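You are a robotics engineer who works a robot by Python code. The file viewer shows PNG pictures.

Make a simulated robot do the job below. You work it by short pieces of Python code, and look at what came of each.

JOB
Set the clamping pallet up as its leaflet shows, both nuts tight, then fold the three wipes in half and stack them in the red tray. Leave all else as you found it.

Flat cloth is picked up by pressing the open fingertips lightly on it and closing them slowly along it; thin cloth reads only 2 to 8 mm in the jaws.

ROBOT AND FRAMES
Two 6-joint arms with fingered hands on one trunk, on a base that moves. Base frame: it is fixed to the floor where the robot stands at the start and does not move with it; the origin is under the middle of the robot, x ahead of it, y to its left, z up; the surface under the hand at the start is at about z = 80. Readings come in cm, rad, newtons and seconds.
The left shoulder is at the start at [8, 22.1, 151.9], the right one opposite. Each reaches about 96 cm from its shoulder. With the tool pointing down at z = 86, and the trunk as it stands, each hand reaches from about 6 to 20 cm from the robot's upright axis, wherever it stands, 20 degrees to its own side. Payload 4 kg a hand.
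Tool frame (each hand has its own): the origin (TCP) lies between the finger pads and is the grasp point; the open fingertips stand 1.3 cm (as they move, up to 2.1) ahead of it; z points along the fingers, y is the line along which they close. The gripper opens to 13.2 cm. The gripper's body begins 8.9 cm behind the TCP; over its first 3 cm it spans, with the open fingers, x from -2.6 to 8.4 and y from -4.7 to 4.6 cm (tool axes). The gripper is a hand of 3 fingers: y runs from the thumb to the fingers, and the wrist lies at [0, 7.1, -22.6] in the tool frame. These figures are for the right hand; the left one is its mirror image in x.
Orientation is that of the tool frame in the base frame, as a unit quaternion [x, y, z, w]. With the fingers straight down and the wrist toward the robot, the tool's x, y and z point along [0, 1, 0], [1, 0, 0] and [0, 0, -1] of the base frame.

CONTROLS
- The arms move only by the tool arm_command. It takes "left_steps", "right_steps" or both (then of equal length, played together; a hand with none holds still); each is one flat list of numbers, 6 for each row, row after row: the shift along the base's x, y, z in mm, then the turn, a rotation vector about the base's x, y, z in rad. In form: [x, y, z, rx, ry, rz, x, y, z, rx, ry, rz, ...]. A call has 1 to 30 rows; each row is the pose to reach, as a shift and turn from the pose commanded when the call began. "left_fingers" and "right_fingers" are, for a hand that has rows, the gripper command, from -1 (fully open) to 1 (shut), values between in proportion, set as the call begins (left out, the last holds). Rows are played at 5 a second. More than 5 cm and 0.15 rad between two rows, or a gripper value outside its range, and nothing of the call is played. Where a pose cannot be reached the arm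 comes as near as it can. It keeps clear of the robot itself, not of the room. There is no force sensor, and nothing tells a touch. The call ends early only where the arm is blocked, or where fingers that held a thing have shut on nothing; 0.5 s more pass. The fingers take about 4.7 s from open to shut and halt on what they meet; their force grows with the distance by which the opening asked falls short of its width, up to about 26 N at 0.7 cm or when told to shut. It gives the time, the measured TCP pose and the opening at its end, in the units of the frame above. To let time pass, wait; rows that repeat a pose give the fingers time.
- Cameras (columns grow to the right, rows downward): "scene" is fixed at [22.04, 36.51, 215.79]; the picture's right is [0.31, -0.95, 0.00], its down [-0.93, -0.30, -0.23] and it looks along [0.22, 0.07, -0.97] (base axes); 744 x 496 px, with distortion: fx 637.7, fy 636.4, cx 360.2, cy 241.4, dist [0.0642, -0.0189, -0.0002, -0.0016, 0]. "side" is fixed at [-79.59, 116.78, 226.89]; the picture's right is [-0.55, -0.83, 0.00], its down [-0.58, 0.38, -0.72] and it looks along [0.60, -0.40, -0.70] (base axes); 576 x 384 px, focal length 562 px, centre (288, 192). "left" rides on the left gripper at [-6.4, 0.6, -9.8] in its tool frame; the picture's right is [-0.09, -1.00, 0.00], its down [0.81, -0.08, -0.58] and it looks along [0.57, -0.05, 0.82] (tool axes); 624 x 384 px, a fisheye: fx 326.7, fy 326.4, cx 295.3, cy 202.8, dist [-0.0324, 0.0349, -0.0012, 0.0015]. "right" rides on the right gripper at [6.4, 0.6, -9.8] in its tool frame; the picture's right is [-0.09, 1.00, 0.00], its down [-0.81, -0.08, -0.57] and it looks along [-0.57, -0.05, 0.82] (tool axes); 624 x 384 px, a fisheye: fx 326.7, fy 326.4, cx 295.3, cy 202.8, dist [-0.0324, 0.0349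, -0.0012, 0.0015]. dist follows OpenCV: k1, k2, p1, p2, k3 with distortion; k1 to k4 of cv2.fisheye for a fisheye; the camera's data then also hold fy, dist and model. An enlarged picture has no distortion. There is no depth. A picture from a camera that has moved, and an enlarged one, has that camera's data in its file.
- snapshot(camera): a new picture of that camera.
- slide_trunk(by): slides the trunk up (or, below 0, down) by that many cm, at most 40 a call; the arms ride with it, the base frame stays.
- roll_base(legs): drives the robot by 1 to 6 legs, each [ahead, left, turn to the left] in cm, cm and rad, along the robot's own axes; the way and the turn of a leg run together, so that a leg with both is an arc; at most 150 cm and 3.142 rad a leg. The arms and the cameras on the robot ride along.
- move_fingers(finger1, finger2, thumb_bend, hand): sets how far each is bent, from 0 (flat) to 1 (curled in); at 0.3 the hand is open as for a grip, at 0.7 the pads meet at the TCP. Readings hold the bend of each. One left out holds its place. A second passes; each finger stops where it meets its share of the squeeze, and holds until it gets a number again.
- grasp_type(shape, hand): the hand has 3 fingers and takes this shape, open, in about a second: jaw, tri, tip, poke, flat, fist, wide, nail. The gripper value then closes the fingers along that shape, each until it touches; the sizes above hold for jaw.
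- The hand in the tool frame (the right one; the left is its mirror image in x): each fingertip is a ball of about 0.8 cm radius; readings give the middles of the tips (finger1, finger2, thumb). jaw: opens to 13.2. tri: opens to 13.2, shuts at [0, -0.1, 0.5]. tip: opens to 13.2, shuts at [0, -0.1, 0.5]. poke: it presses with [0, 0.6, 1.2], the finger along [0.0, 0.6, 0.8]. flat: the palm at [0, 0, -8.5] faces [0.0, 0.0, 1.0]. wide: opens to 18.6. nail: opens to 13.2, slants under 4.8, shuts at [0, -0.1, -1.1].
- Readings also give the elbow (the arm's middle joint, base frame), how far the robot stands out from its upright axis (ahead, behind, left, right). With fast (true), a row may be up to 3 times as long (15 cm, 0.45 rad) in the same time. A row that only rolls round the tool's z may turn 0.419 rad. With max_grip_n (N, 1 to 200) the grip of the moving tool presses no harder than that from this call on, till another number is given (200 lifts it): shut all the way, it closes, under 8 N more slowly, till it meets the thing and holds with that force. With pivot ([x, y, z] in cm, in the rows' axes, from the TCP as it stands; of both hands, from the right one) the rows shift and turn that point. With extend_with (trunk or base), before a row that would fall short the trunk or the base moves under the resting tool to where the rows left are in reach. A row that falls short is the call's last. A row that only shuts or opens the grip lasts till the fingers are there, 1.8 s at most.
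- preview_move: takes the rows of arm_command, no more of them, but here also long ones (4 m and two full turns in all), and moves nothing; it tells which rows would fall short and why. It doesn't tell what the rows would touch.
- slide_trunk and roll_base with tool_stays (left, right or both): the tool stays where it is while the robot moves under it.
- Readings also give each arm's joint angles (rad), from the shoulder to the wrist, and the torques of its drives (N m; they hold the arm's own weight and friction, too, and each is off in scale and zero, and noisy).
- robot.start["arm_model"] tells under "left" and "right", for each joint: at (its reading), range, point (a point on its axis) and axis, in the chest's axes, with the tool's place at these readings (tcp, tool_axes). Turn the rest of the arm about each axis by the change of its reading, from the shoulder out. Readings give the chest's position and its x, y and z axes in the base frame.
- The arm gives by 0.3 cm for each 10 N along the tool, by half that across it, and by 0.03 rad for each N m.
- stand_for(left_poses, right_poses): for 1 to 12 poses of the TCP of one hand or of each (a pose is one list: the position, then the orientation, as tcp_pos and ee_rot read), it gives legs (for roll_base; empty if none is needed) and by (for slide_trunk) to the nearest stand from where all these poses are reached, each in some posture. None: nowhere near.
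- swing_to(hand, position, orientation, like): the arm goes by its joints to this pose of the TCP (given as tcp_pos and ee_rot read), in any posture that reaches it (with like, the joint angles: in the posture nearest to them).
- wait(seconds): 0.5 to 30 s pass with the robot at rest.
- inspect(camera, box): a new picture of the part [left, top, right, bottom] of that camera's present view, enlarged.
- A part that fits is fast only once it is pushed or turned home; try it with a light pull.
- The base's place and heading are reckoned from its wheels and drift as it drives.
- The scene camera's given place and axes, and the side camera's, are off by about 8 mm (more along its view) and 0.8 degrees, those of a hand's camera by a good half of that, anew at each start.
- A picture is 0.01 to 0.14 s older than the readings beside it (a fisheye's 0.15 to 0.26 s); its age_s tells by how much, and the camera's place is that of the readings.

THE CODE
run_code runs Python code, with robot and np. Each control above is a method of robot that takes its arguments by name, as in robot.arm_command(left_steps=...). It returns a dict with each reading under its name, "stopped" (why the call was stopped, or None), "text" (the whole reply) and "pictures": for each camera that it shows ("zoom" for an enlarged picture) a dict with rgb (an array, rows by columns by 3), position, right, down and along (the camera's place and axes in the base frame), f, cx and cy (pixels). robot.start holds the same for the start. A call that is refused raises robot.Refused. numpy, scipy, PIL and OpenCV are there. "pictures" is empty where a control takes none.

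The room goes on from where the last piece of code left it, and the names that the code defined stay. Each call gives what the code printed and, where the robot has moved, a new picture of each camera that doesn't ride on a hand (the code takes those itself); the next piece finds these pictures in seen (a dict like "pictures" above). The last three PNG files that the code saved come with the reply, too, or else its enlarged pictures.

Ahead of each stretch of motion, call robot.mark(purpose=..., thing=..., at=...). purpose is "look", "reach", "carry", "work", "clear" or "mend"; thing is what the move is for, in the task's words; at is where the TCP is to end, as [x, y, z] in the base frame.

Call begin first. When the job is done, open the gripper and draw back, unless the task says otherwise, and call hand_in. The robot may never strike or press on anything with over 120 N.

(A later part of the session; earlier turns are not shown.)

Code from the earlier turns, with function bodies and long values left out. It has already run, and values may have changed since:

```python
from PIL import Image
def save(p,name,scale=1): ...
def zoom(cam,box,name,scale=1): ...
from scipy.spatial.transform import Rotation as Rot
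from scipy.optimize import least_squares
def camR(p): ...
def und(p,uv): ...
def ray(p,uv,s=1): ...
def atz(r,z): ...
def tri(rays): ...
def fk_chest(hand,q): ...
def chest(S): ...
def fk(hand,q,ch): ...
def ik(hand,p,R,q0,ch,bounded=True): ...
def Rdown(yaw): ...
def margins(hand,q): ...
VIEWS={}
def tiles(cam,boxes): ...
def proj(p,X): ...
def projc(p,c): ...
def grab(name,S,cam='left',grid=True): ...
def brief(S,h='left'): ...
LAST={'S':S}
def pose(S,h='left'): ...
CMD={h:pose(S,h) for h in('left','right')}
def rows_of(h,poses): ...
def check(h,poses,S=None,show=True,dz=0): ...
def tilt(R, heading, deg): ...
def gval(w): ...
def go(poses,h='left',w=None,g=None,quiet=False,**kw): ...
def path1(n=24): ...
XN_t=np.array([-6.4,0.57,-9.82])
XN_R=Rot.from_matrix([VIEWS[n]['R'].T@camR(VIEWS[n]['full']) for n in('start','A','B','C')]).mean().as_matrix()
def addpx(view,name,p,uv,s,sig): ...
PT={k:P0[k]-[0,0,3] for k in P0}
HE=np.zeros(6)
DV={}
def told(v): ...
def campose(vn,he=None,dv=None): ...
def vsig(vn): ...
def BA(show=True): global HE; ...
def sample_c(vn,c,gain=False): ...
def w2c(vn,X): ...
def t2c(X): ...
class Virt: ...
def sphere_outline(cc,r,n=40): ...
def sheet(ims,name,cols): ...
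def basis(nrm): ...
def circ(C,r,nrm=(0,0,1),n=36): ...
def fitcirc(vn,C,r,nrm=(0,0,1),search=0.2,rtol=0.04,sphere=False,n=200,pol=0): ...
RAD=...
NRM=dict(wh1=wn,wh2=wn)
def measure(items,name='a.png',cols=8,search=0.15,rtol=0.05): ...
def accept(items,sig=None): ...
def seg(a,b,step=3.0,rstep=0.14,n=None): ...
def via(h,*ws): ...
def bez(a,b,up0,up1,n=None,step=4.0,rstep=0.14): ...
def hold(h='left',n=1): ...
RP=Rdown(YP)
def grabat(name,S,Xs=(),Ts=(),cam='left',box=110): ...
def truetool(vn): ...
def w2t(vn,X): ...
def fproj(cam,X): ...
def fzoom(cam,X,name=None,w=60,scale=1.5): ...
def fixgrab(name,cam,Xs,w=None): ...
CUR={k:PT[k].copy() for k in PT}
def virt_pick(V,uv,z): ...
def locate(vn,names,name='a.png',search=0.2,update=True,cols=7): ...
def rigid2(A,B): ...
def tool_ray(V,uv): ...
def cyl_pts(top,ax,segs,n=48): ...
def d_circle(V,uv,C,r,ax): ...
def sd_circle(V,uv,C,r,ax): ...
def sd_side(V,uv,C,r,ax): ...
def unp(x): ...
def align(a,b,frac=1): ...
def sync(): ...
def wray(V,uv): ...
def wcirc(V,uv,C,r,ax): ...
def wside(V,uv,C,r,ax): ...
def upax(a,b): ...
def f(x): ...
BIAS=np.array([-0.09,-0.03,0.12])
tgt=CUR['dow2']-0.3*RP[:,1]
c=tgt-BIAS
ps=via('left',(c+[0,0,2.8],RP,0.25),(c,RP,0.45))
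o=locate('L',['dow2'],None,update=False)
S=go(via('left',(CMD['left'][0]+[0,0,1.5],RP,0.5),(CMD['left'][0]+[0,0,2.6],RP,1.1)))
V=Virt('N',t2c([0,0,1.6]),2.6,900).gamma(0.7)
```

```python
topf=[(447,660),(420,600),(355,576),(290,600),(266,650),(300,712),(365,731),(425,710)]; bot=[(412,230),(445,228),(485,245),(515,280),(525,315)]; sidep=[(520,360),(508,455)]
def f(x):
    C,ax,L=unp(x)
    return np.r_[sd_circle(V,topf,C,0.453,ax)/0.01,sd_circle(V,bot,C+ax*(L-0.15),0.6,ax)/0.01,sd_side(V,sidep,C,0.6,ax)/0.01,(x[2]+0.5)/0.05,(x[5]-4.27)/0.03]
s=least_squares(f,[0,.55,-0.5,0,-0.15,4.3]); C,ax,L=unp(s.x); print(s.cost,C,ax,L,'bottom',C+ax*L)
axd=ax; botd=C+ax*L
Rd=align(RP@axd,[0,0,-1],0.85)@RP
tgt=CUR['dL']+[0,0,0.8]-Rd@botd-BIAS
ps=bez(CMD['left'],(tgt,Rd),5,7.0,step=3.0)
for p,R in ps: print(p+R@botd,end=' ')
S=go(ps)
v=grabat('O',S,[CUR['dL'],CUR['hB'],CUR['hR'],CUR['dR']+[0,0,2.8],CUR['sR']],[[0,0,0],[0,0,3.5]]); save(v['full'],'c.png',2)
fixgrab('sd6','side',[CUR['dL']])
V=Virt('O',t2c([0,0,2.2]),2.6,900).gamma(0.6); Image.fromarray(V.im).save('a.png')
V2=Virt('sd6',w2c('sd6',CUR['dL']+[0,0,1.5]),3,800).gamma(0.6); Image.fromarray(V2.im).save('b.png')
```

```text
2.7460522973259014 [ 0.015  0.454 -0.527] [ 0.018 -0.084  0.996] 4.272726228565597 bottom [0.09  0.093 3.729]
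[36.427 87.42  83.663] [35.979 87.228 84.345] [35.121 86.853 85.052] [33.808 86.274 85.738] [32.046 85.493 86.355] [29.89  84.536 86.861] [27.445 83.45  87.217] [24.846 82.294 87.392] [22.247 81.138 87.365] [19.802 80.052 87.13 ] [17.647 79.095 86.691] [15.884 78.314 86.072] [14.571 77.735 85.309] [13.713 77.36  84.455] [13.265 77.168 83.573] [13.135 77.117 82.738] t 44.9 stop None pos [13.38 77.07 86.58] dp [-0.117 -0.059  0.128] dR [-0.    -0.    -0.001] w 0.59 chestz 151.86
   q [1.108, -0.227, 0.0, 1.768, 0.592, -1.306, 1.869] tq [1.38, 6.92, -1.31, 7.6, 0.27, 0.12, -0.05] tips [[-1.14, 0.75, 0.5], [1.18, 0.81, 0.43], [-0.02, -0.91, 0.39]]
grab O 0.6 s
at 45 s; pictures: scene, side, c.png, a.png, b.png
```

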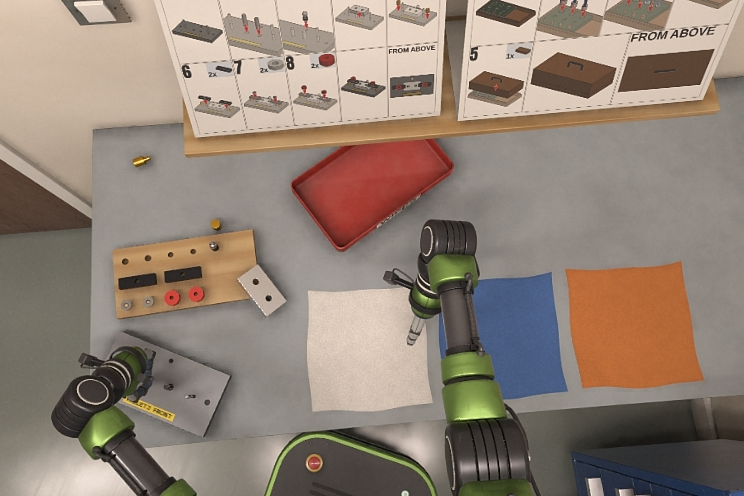

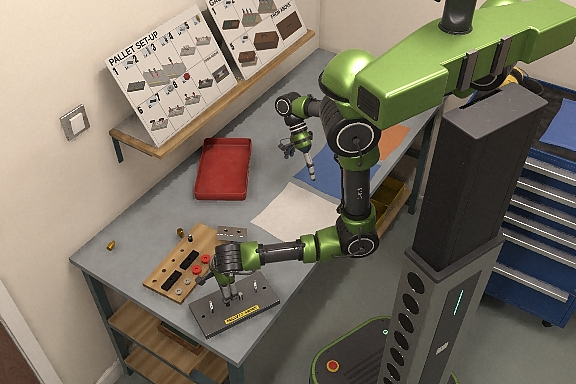

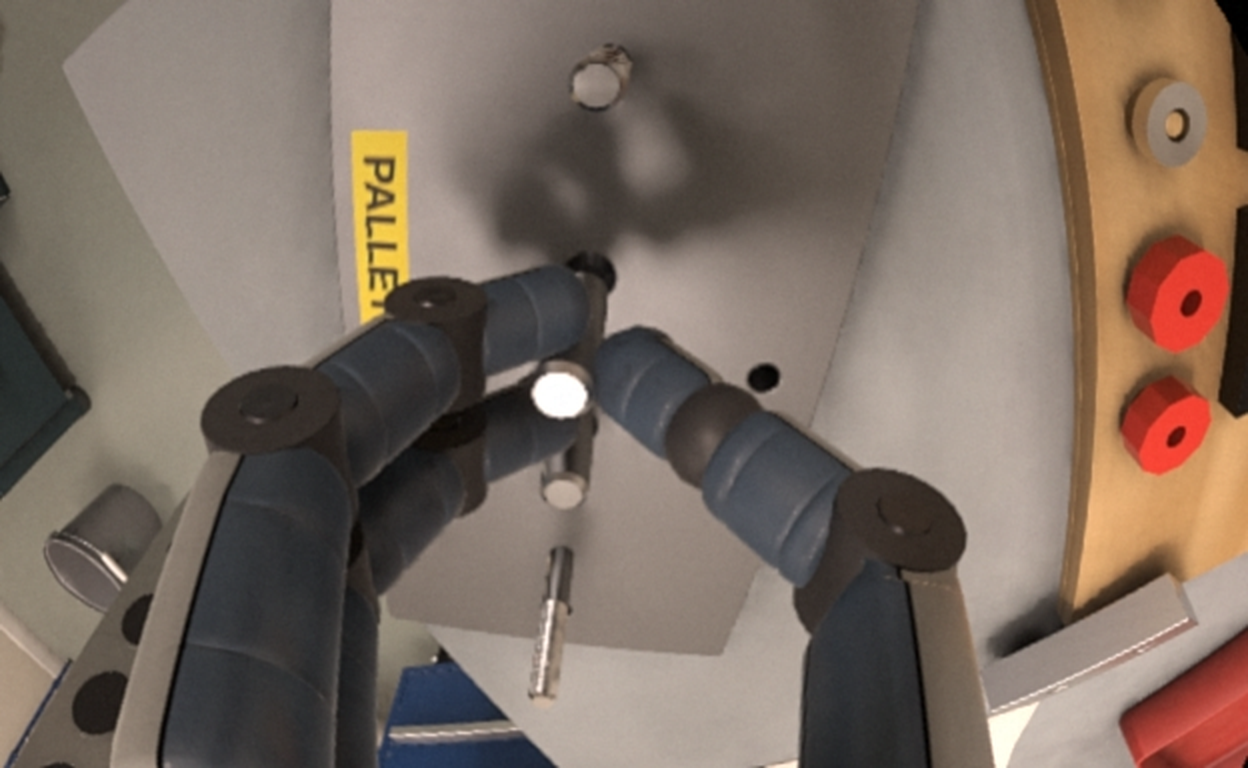

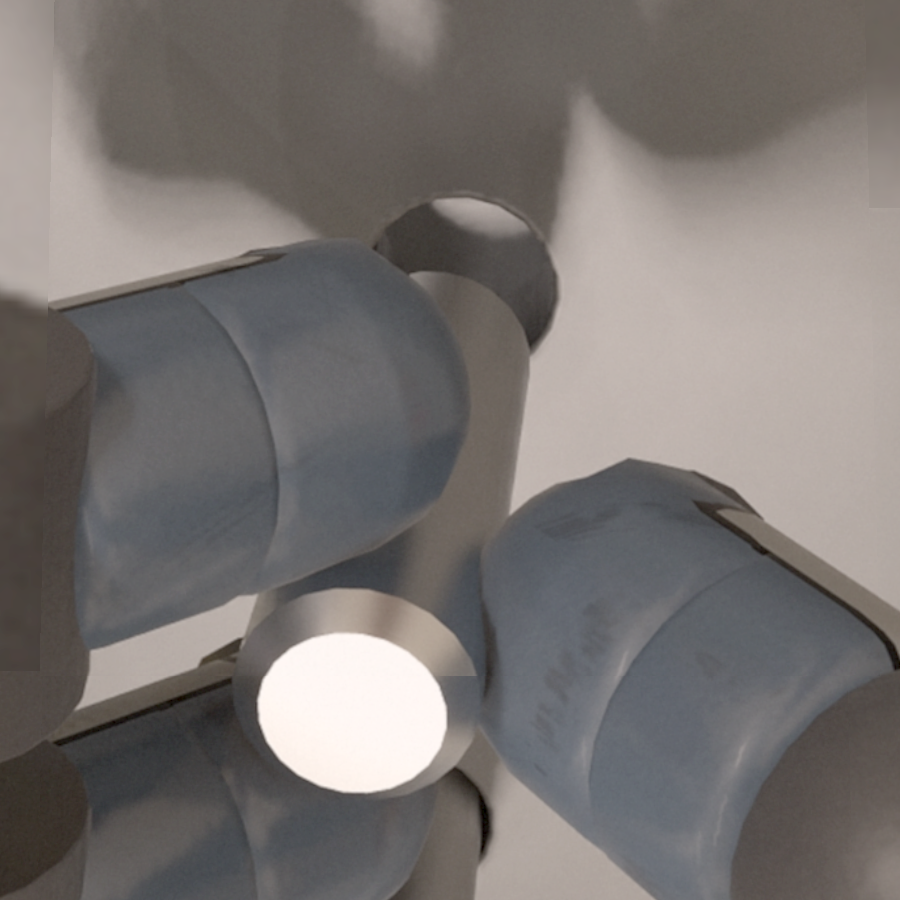

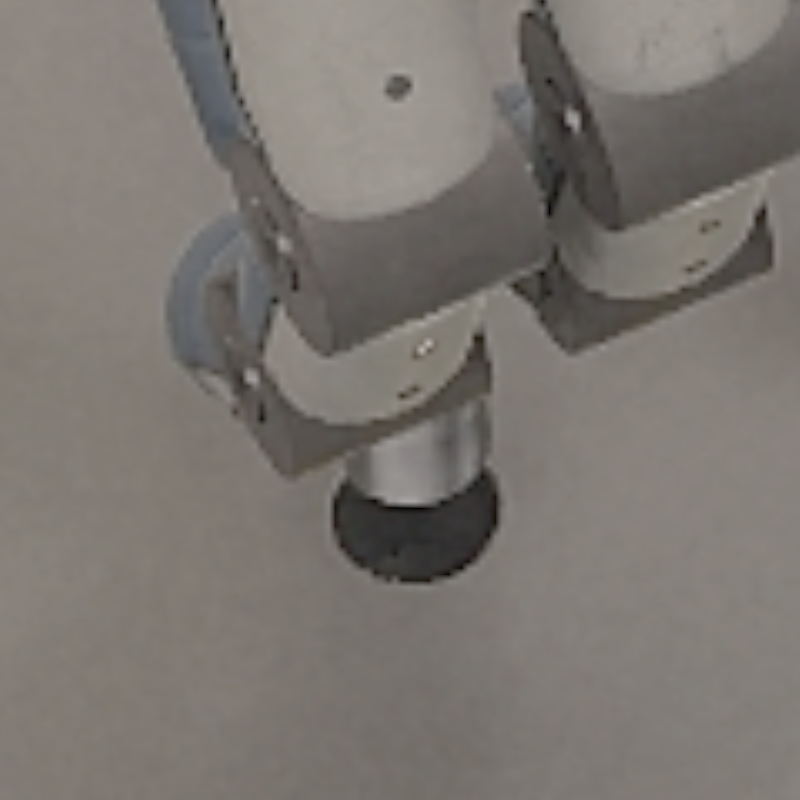

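```python
CUR['dtR']=CUR['dR']+[0,0,2.85]; RAD['dtR']=.453; RAD['sL']=RAD['sR']=.34
itO=[('O','dL'),('O','hB')]; measure(itO,'c.png',2,search=0.15,rtol=0.02); accept(itO); BA(False); sync()
for k in('dL','dR','hB','hR','hL','sL','sR'): CUR[k]=PT[k].copy()
def f(x):
    B=x[:3]; ax=upax(x[3],x[4]); L=4.27
    return np.r_[wcirc(V,[(410,274),(440,271),(480,286),(512,315),(529,360)],B+0.15*ax,.6,ax)/.008,wside(V,[(524,420),(513,500)],B,.6,ax)/.012,
      wcirc(V,[(446,715),(415,655),(345,632),(285,655),(257,708),(290,770),(360,793),(425,768)],B+L*ax,.453,ax)/.02,
      wcirc(V2,[(345,482),(375,501),(410,506),(450,497),(482,472),(491,440)],B+0.15*ax,.6,ax)/.025]
s=least_squares(f,np.r_[CUR['dL']+[0,0,.8],0,0]); print(s.cost,s.x,'offset from hole',s.x[:3]-CUR['dL'],'in tool',w2t('O',s.x[:3]))
print(wcirc(V,[(378,240),(410,203),(455,192),(505,204),(545,242),(558,290),(548,330)],CUR['dL'],.66,np.array([0,0,1.])))
```

```text
O dL r 0.655 [-0.028 -0.036  0.   ] | O hB r 0.443 [-0.047 -0.004  0.   ] | 
cost 15.1 n 111 HE [ 0.098 -0.042  0.108] [ 1.59   1.386 -0.48 ] sd [0.027 0.028 0.042] [1.297 1.404 1.835]
bad []
6.488716928224721 [12.947 77.027 82.963 -0.012  0.011] offset from hole [-0.087 -0.041  0.915] in tool [0.061 0.09  3.64 ]
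[-0.022  0.029  0.033  0.027  0.011 -0.    -0.002]
at 45 s; pictures: c.png
```

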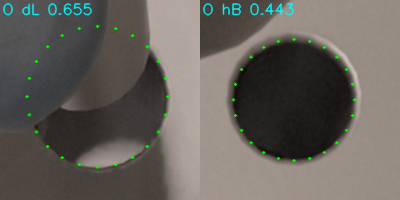

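```python
p=CMD['left'][0]; p1=p+[0.085,0.04,-0.3]
S=go(via('left',(p1,Rd,0.3),(p1-[0,0,2.15],Rd,0.34)))
v=grabat('P',S,[CUR['dL']]); V=Virt('P',t2c([0,0,1.5]),2.6,700).gamma(0.6); a_=V.im
ok=abs(S['left_tcp_pos'][2]-CMD['left'][0][2]-0.12)<0.35
if ok:
    robot.mark(purpose='clear',thing='second dowel',at=list(CMD['left'][0]))
    S=go(hold(),w=3.0)
    v=grabat('Q',S,[CUR['dL'],CUR['dtR']]); V=Virt('Q',t2c([0,0,1.5]),2.6,700).gamma(0.6); sheet([a_,V.im],'a.png',2)
else: sheet([a_],'a.png',1)
```

```text
t 47.2 stop None pos [13.46 77.14 84.25] dp [-0.122 -0.029  0.248] dR [-0.    -0.    -0.001] w 0.59 chestz 151.86
   q [1.108, -0.213, 0.0, 1.688, 0.602, -1.248, 1.831] tq [0.33, 7.26, -1.37, 6.69, 0.12, 0.07, 0.04] tips [[-1.14, 0.75, 0.5], [1.18, 0.81, 0.43], [-0.02, -0.91, 0.39]]
grab P 0.6 s
t 48.4 stop None pos [13.48 77.11 84.16] dp [-0.102 -0.059  0.158] dR [-0.    -0.    -0.001] w 3.04 chestz 151.86
   q [1.107, -0.213, 0.0, 1.684, 0.602, -1.246, 1.831] tq [0.93, 7.55, -1.23, 7.86, 0.23, 0.05, -0.01] tips [[-1.21, 2.3, 0.5], [1.24, 2.14, 0.46], [-0.04, -2.34, 0.46]]
grab Q 0.6 s
at 48 s; pictures: scene, side, a.png
```

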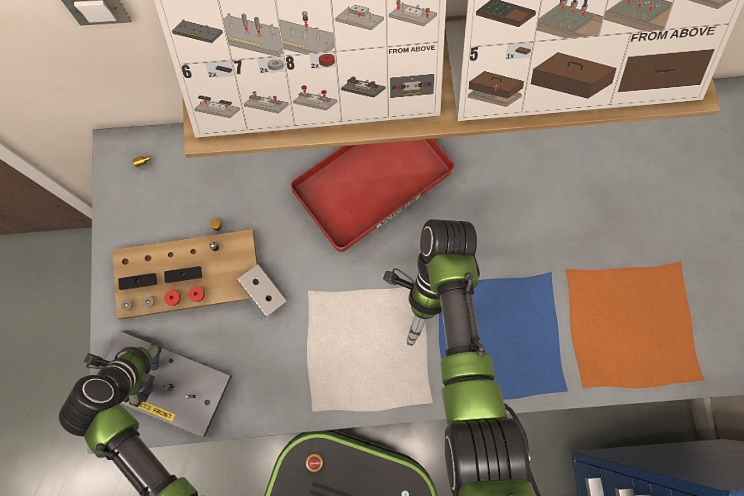

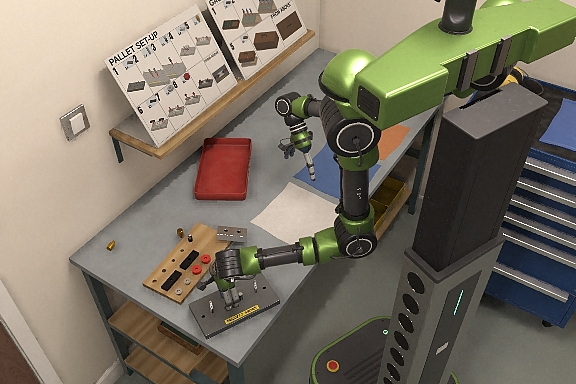

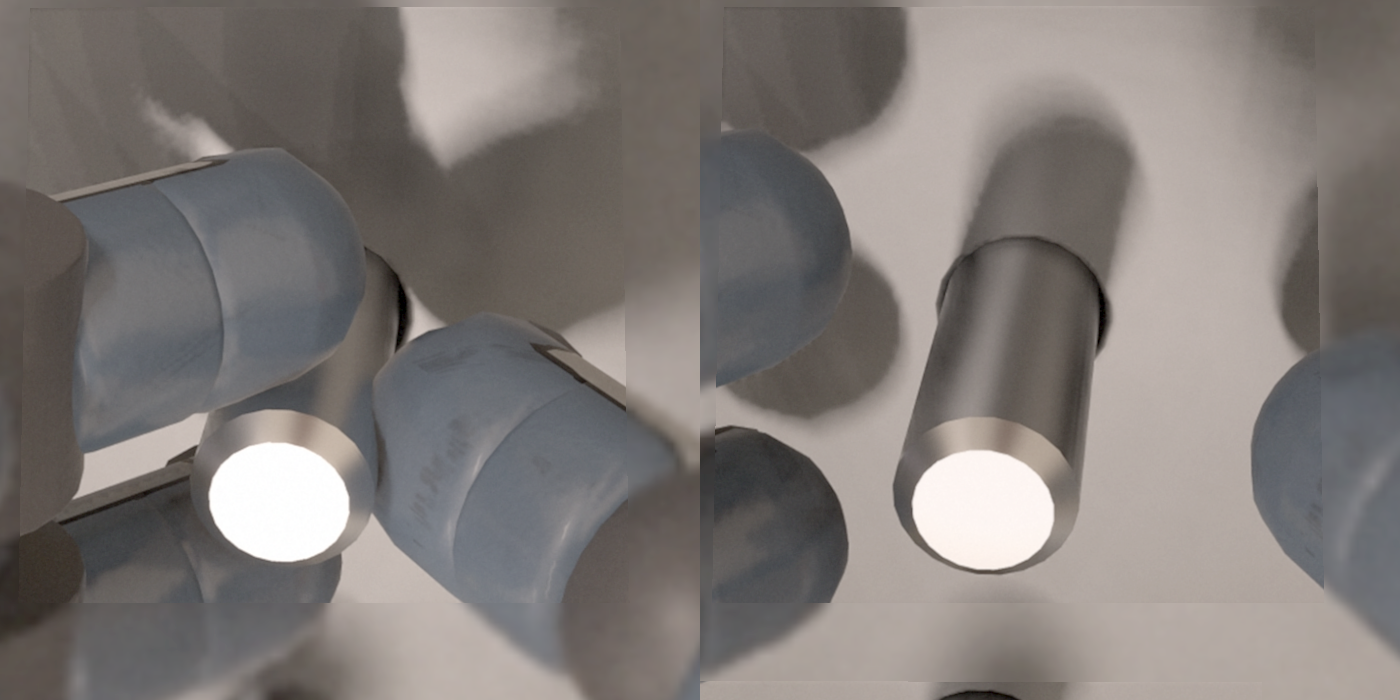

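```python
V2=Virt('sd6',w2c('sd6',CUR['dL']+[0,0,1.5]),3,80)
def fullray_t(vn,uv,s=2):
    d=und(VIEWS[vn]['full'],(np.array(uv,float)+0.5)/s+0.25)[0]; return XN_t+HE[:3],Rot.from_rotvec(HE[3:]).as_matrix()@XN_R@(d/np.linalg.norm(d))
pO,RO=truetool('O')
for nm,a,b in(('DIP',(437,297),(252,375)),('PIP',(268,403),(286,243))):
    o,d=fullray_t('O',a); X,e=tri([(pO+RO@o,RO@d),wray(V2,np.array(b)/10)]); print(nm,w2t('O',X),e)
def atx(r,x): o,d=r; return o+d*(x-o[0])/d[0]
for vn,dip,pip,ip in(('O',(437,297),(268,403),(903,512)),('C',(340,297),(181,410),(975,532)),('A',(165,308),(105,432),(1020,550))):
    print(vn,VIEWS[vn]['S']['left_fingertips'][0],atx(fullray_t(vn,dip),-2.15),atx(fullray_t(vn,pip),-2.3),atx(fullray_t(vn,ip),-1.2))
V=Virt('O',t2c([0,0,-1]),9,1000).gamma(0.6); Image.fromarray(V.im).save('a.png')
# the ball pin, seen earlier
ims=[]
for vn in('K','F','start','G'):
    c=PT['ball'] if vn=='start' else CUR['ball']
    V=Virt(vn,w2c(vn,c-[0,0,1.3]),2.6,500).gamma(0.6)
    for z,r in((0,.8),(1.1,.8)): V.dots(w2c(vn,circ([c[0],c[1],81.66+z],r)))
    ims.append(V.im)
sheet(ims,'b.png',2)
```

```text
DIP [-1.907  2.423 -0.963] [np.float64(0.015718740853430765), np.float64(0.01571874085344885)]
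PIP [-1.979  3.871 -4.053] [np.float64(0.026931902368900737), np.float64(0.02693190236889524)]
O [-1.14, 0.75, 0.5] [-2.15   2.327 -1.415] [-2.3    3.647 -4.434] [-1.2   -3.971 -4.328]
C [-1.19, 2.48, 0.44] [-2.15   3.766 -1.563] [-2.3    4.673 -4.698] [-1.2   -4.993 -4.698]
A [-1.16, 7.36, 0.5] [-2.15   6.582 -2.092] [-2.3    5.467 -5.215] [-1.2   -5.619 -5.047]
at 48 s; pictures: a.png, b.png
```

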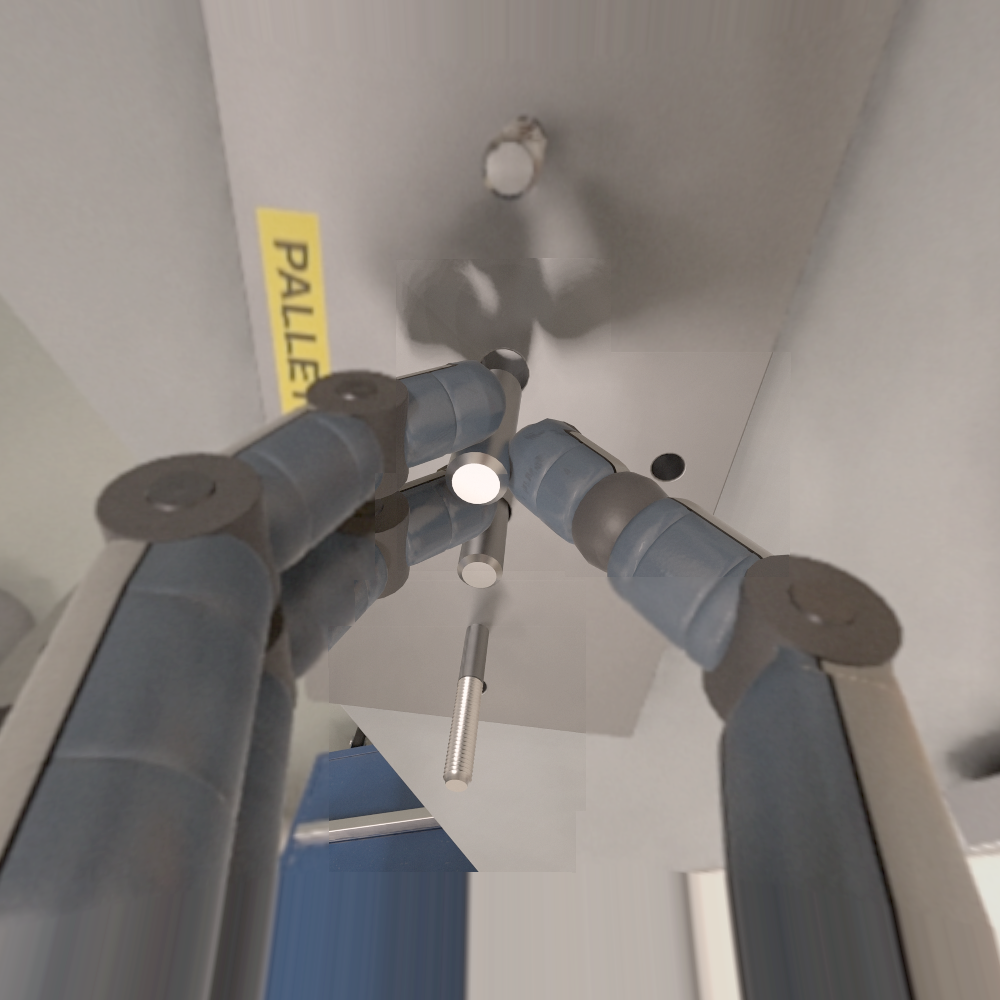

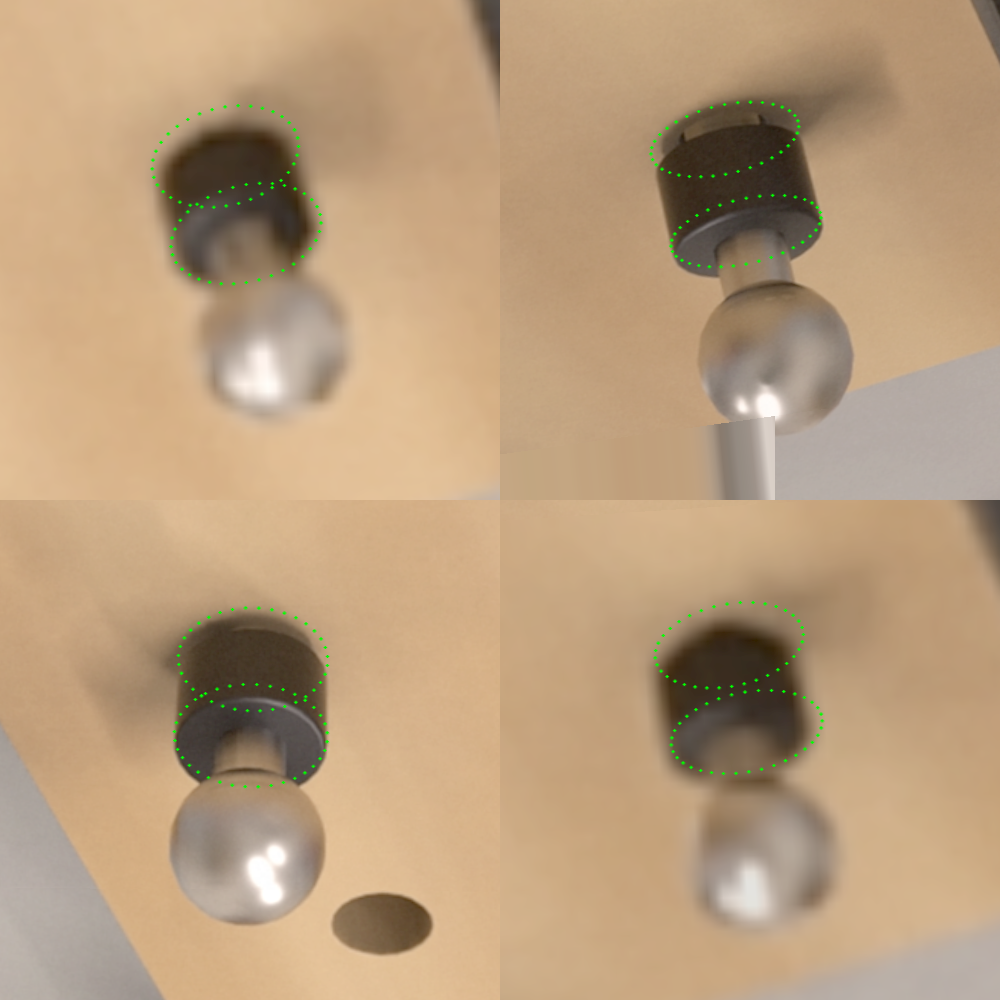

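```python
tgt=CUR['ball']-RP@np.array([0,0.25,0.35])-BIAS
ps=via('left',(CMD['left'][0]+[0,0,2.6],Rd,1.3))
ps+=bez(ps[-1],(tgt+[0,0,2.5],RP),3,3,step=3.5); ps+=seg(ps[-1],(tgt,RP),0.85)
print(robot.preview_move(left_steps=rows_of('left',ps))['text'])
robot.mark(purpose='reach',thing='ball pin',at=list(tgt))
S=go(ps)
v=grabat('R',S,[CUR['ball'],CUR['ball']-[0,0,2],CUR['br2'],CUR['bh4'],CUR['wh1'],CUR['wh2'],CUR['wcA'],CUR['wcB'],CUR['wcC']]); save(v['full'],'b.png',2)
C,r,im=fitcirc('R',CUR['ball'],0.793,search=0.3,sphere=True); p_,_=campose('R'); C=atz((p_,C-p_),CUR['ball'][2]); print(r,C-CUR['ball'],w2t('R',C))
V=Virt('R',t2c([0,0,1.2]),2.8,800).gamma(0.7); Image.fromarray(V.im).save('a.png')
```

```text
every row is in reach
left fingertips at the last pose, as now bent (base frame): [[40.8, 76.0, 84.1], [40.7, 73.6, 84.1], [45.4, 74.5, 84.2]]
t 53.0 stop None pos [42.98 74.72 84.66] dp [-0.118 -0.004  0.152] dR [ 0.     0.006 -0.003] w 3.04 chestz 151.86
   q [0.534, 0.302, 0.0, 1.094, 0.499, -0.857, 2.313] tq [1.17, 20.8, -1.33, 7.55, 0.19, 0.25, -0.03] tips [[-1.21, 2.3, 0.5], [1.21, 2.34, 0.5], [-0.03, -2.41, 0.41]]
grab R 0.6 s
0.7789328586297851 [0.058 0.169 0.   ] [-0.235  0.099  0.364]
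at 53 s; pictures: scene, side, b.png, a.png
```

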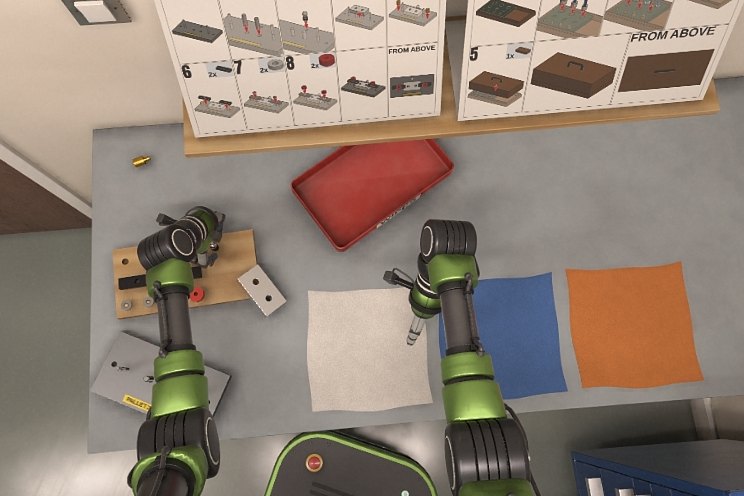

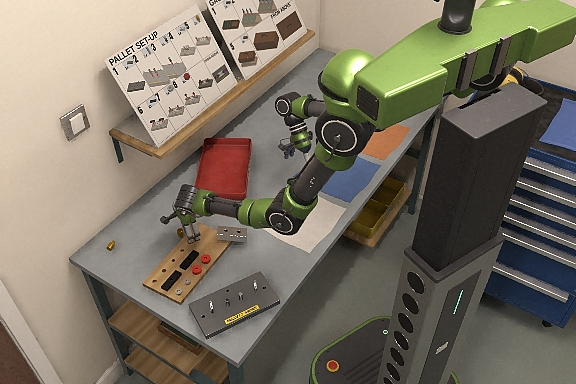

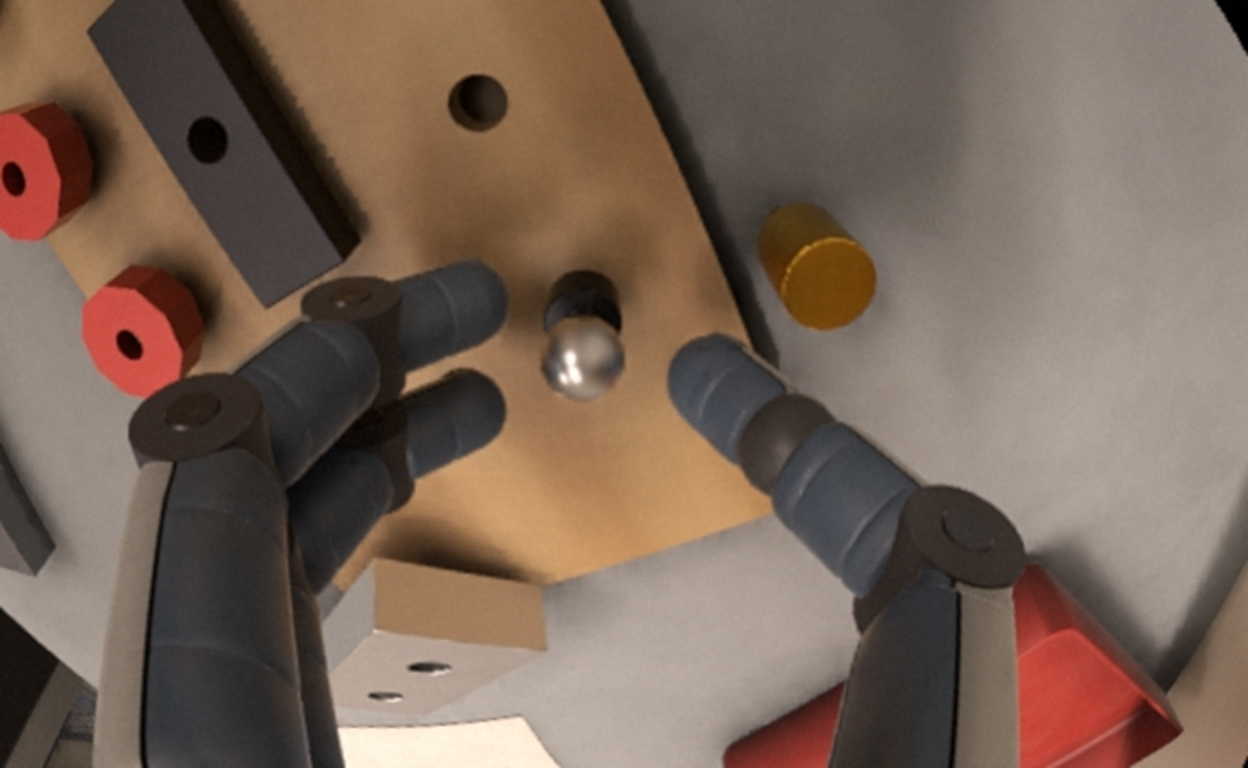

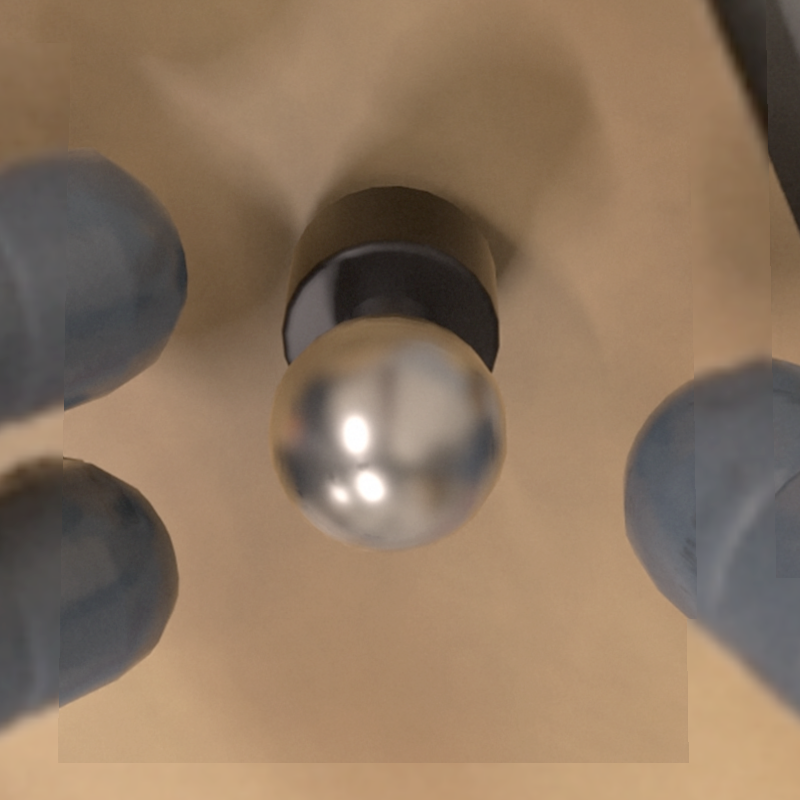

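```python
def resect(vn,names,search=0.3,name=None,rot=0.002):
    obs=[];ims=[]
    for k in names:
        C,r,im=fitcirc(vn,CUR[k],RAD[k],NRM.get(k,(0,0,1)),search=search,rtol=0.04,sphere=k.startswith('ball')); c=w2c(vn,C)[0]; obs.append((k,c/np.linalg.norm(c),r)); ims.append(im)
    def f(x):
        p,R=campose(vn,dv=x); out=[x/np.array([.12,.12,.12,rot,rot,rot])]
        for k,d,r in obs:
            c=(CUR[k]-p)@R; out.append((c-d*np.linalg.norm(c))/0.02)
        return np.concatenate(out)
    s=least_squares(f,DV.get(vn,np.zeros(6))); DV[vn]=s.x; print(vn,'dv',s.x[:3],s.x[3:]*1000,'res',np.linalg.norm(s.fun[6:].reshape(-1,3),axis=1)*0.02,[round(o[2],3) for o in obs])
    if name: sheet(ims,name,len(ims))
v=grabat('R',S,[CUR['ball'],CUR['br2'],CUR['bh4'],CUR['st2'],CUR['n2'],CUR['wh1'],CUR['wh2'],CUR['wcA'],CUR['wcB'],CUR['wcC']])
resect('R',['ball','br2','bh4','st2','n2'],name='a.png'); print(w2t('R',CUR['ball']), told(v)[0],v['p'])
```

```text
grab R 0.6 s
R dv [-0.054 -0.039  0.196] [ 0.342 -0.08   0.287] res [0.011 0.005 0.003 0.013 0.009] [np.float64(0.779), np.float64(0.955), np.float64(0.593), np.float64(0.504), np.float64(0.42)]
[-0.104  0.093  0.561] [42.903 74.638 84.642] [42.98 74.72 84.66]
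at 53 s; pictures: a.png
```

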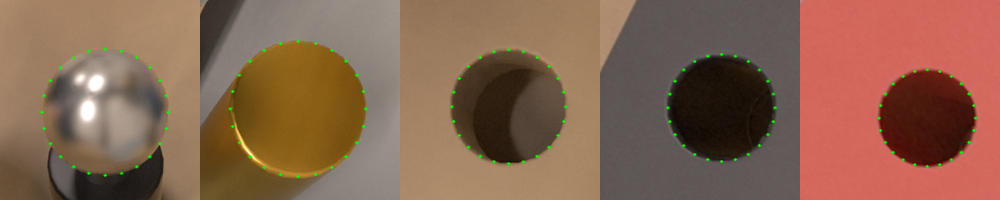

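```python
d=RP@(w2t('R',CUR['ball'])-np.array([0,0.22,0.38]))
S=go([(CMD['left'][0]+d,RP)],g=1,max_grip_n=6)
if S['left_width']<1.9 and S['left_width']>0.5:
    pass
v=grabat('S',S,[CUR['ball'],CUR['bh4']]); V=Virt('S',t2c([0,0,1.2]),2.8,800).gamma(0.7); Image.fromarray(V.im).save('a.png'); print(S['left_bend'])
```

```text
t 53.8 stop None pos [43.06 74.81 84.4 ] dp [-0.171 -0.011  0.072] dR [ 0.     0.006 -0.003] w 1.68 chestz 151.86
   q [0.534, 0.307, 0.0, 1.077, 0.504, -0.848, 2.306] tq [0.96, 20.89, -1.44, 7.98, 0.13, 0.2, 0.0] tips [[-1.22, 1.54, 0.56], [1.28, 1.67, 0.49], [-0.01, -1.71, 0.43]]
grab S 0.6 s
[0.66, 0.65, 0.65]
at 54 s; pictures: scene, side, a.png
```

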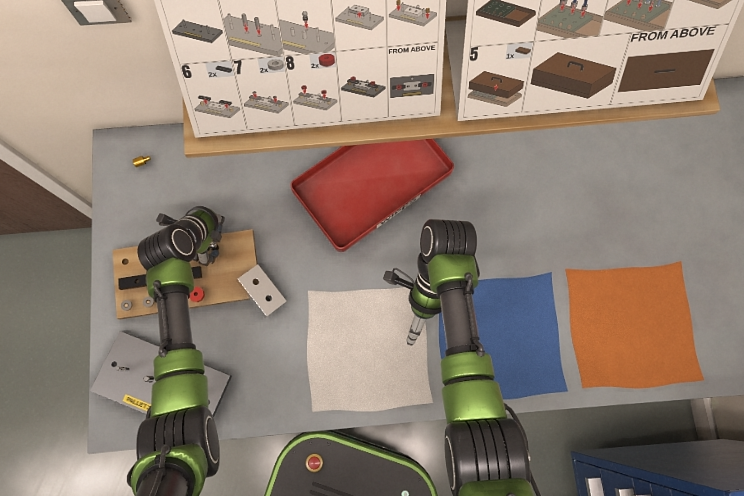

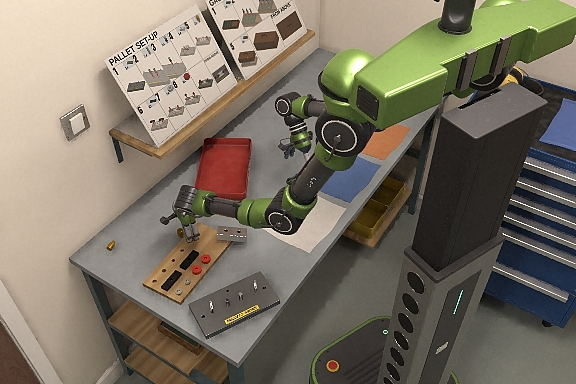

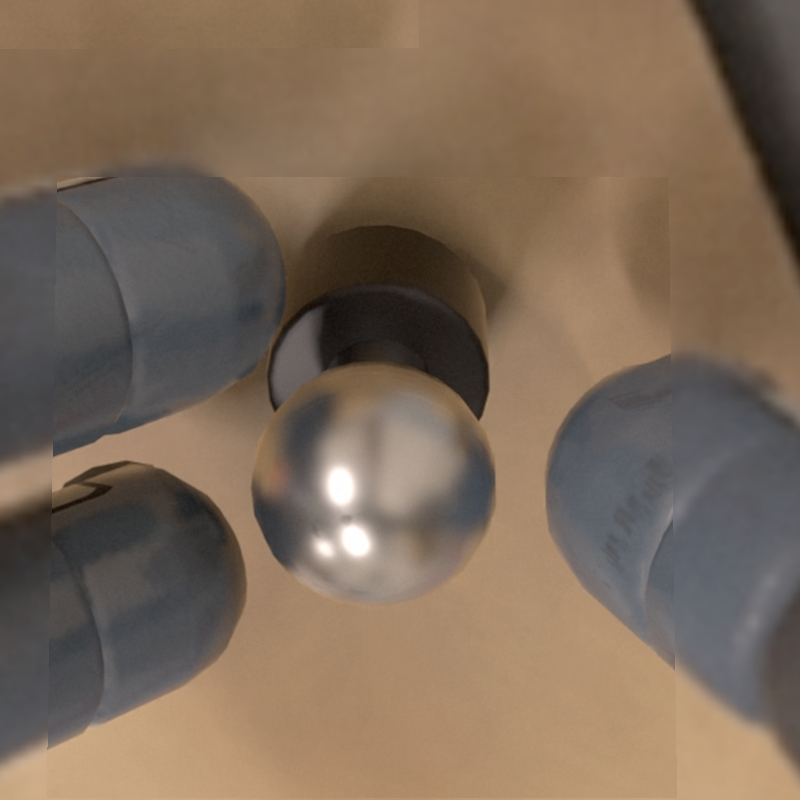

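```python
robot.mark(purpose='carry',thing='ball pin',at=list(CUR['hB']+[0.25,0,2.7]))
S=go(hold(n=2)+via('left',(CMD['left'][0]+[0,0,1.5],RP,0.5),(CMD['left'][0]+[0,0,2.6],RP,1.1)))
v=grabat('T',S,[CUR['bh4'],CUR['br2']],[[0,0,1.5]]); V=Virt('T',t2c([0,0,1.8]),2.6,900).gamma(0.6); Image.fromarray(V.im).save('a.png'); print(S['left_bend'])
fixgrab('sd7','side',[CUR['ball']]); V2=Virt('sd7',w2c('sd7',CUR['ball']),3,800).gamma(0.6); Image.fromarray(V2.im).save('b.png')
```

```text
t 55.6 stop None pos [43.16 74.79 87.03] dp [-0.071 -0.031  0.102] dR [ 0.002  0.004 -0.003] w 0.66 chestz 151.86
   q [0.534, 0.288, 0.0, 1.185, 0.469, -0.923, 2.358] tq [0.97, 21.78, -1.32, 8.0, 0.1, 0.17, 0.02] tips [[-1.18, 0.58, 0.43], [1.25, 1.17, 0.45], [0.0, -0.92, 0.21]]
grab T 0.6 s
[0.71, 0.69, 0.68]
at 56 s; pictures: scene, side, a.png, b.png
```

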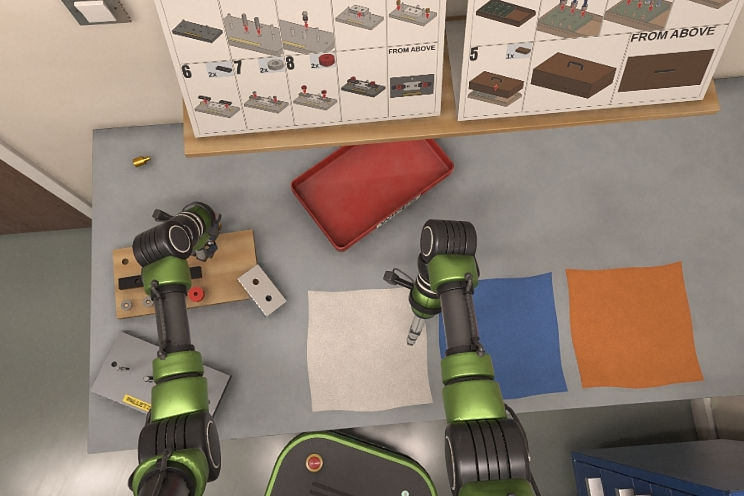

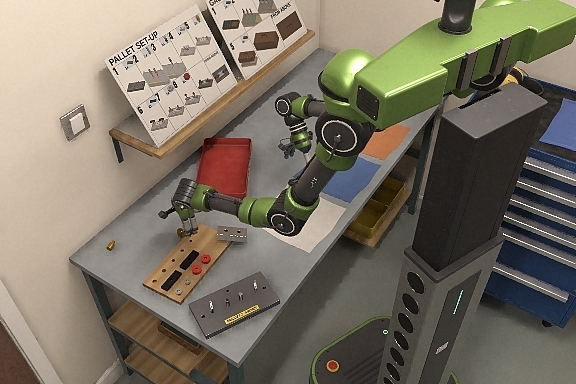

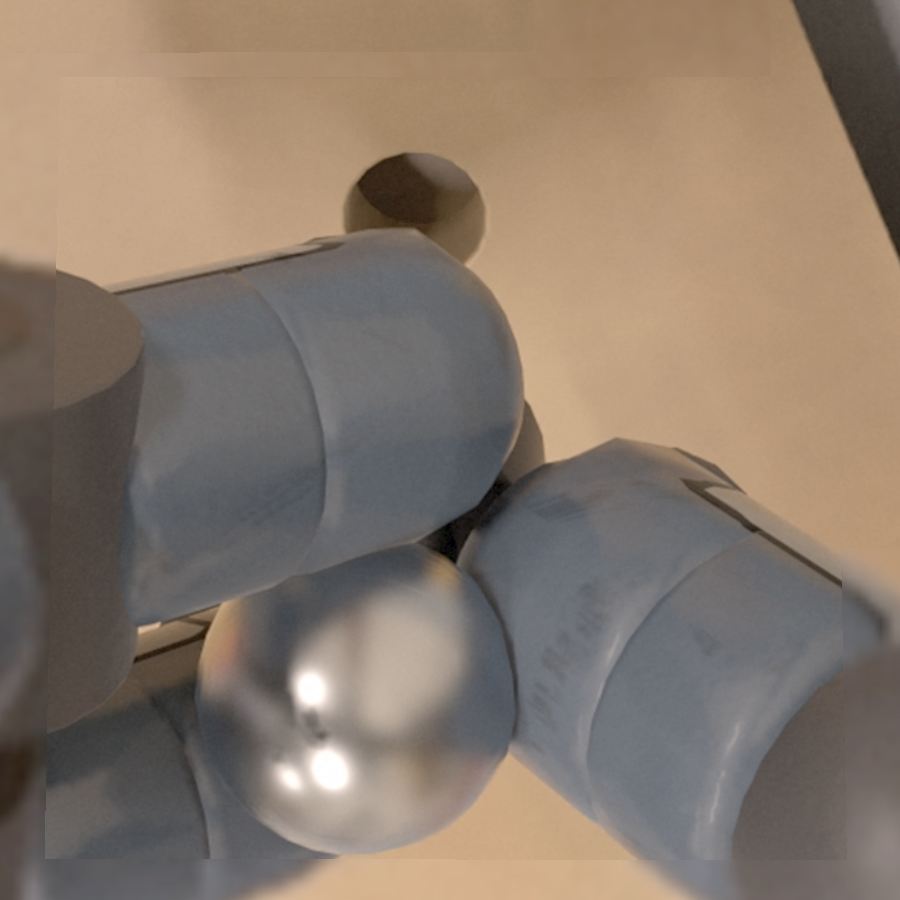

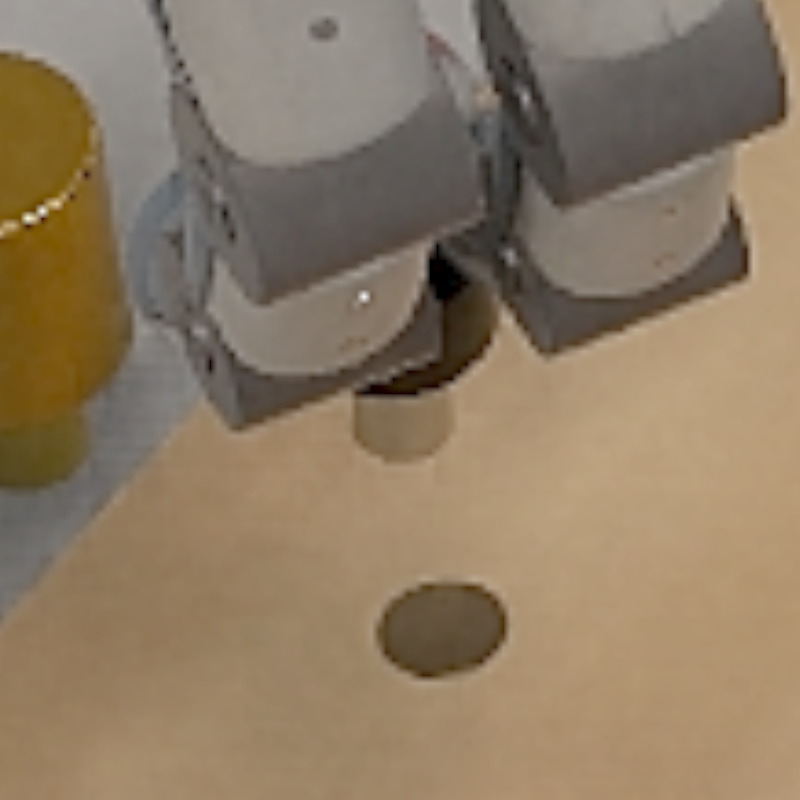

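```python
CUR['bh5']=CUR['bh4']+(CUR['bh4']-CUR['bh3']); RAD['bh5']=0.5
resect('T',['bh4','br2','bh5'],name='c.png')
ballo=[(515,700),(495,610),(455,562),(420,546),(205,665),(200,720),(250,815),(340,853),(430,833),(490,778)]
def wsph(V,uv,C,r):
    return np.array([np.linalg.norm(np.cross(C-o,d))-r for o,d in (wray(V,u) for u in uv)])
def f(x):
    C=x[:3]; ax=upax(x[3],x[4]); L=x[5]; Lc=x[6]
    return np.r_[wsph(V,ballo,C,.793)/.006,wcirc(V,[(525,401),(537,423),(544,452)],C-L*ax,.4,ax)/.01,
       wcirc(V2,[(356,435),(375,456),(403,462),(432,453),(450,432)],C-L*ax,.4,ax)/.025,wside(V2,[(353,410),(453,410)],C,.4,ax)/.025,
       wcirc(V2,[(410,394),(455,380),(485,350),(496,318)],C-Lc*ax,.79,ax)/.025,(Lc-2.32)/0.05,(L-3.6)/0.2]
pT,RT=truetool('T')
s=least_squares(f,np.r_[pT+RT@[0,.3,-.6],0,0,3.6,2.32]); C=s.x[:3]; ax=upax(*s.x[3:5]); L=s.x[5]
print(s.cost,s.x,'ball tool',w2t('T',C),'end tool',w2t('T',C-L*ax),'axis tool',-ax@RT)
def ballmodel(C,ax,L,Lc): return np.vstack([circ(C-L*ax,.4,ax),circ(C-Lc*ax,.79,ax),circ(C-(Lc-1)*ax,.79,ax)])
M=ballmodel(C,ax,L,s.x[6]); V.dots(w2c('T',M)); V.dots(sphere_outline(w2c('T',C),.793)); V2.dots(w2c('sd7',M)); V2.dots(w2c('sd7',circ(CUR['bh5'],.5)),(255,0,0))
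Image.fromarray(V.im).save('a.png'); Image.fromarray(V2.im).save('b.png')
BALLT=(w2t('T',C),w2t('T',C-L*ax),L)
```

```text
T dv [-0.017  0.001 -0.091] [ 0.004 -0.022  0.098] res [0.001 0.007 0.008] [np.float64(0.605), np.float64(0.977), np.float64(0.501)]
382.15382080355675 [42.594 74.542 87.292 -0.177  0.038  3.67   2.32 ] ball tool [ 0.214  0.437 -0.374] end tool [ 0.314 -0.233  3.232] axis tool [ 0.027 -0.183  0.983]
at 56 s; pictures: c.png, a.png, b.png
```

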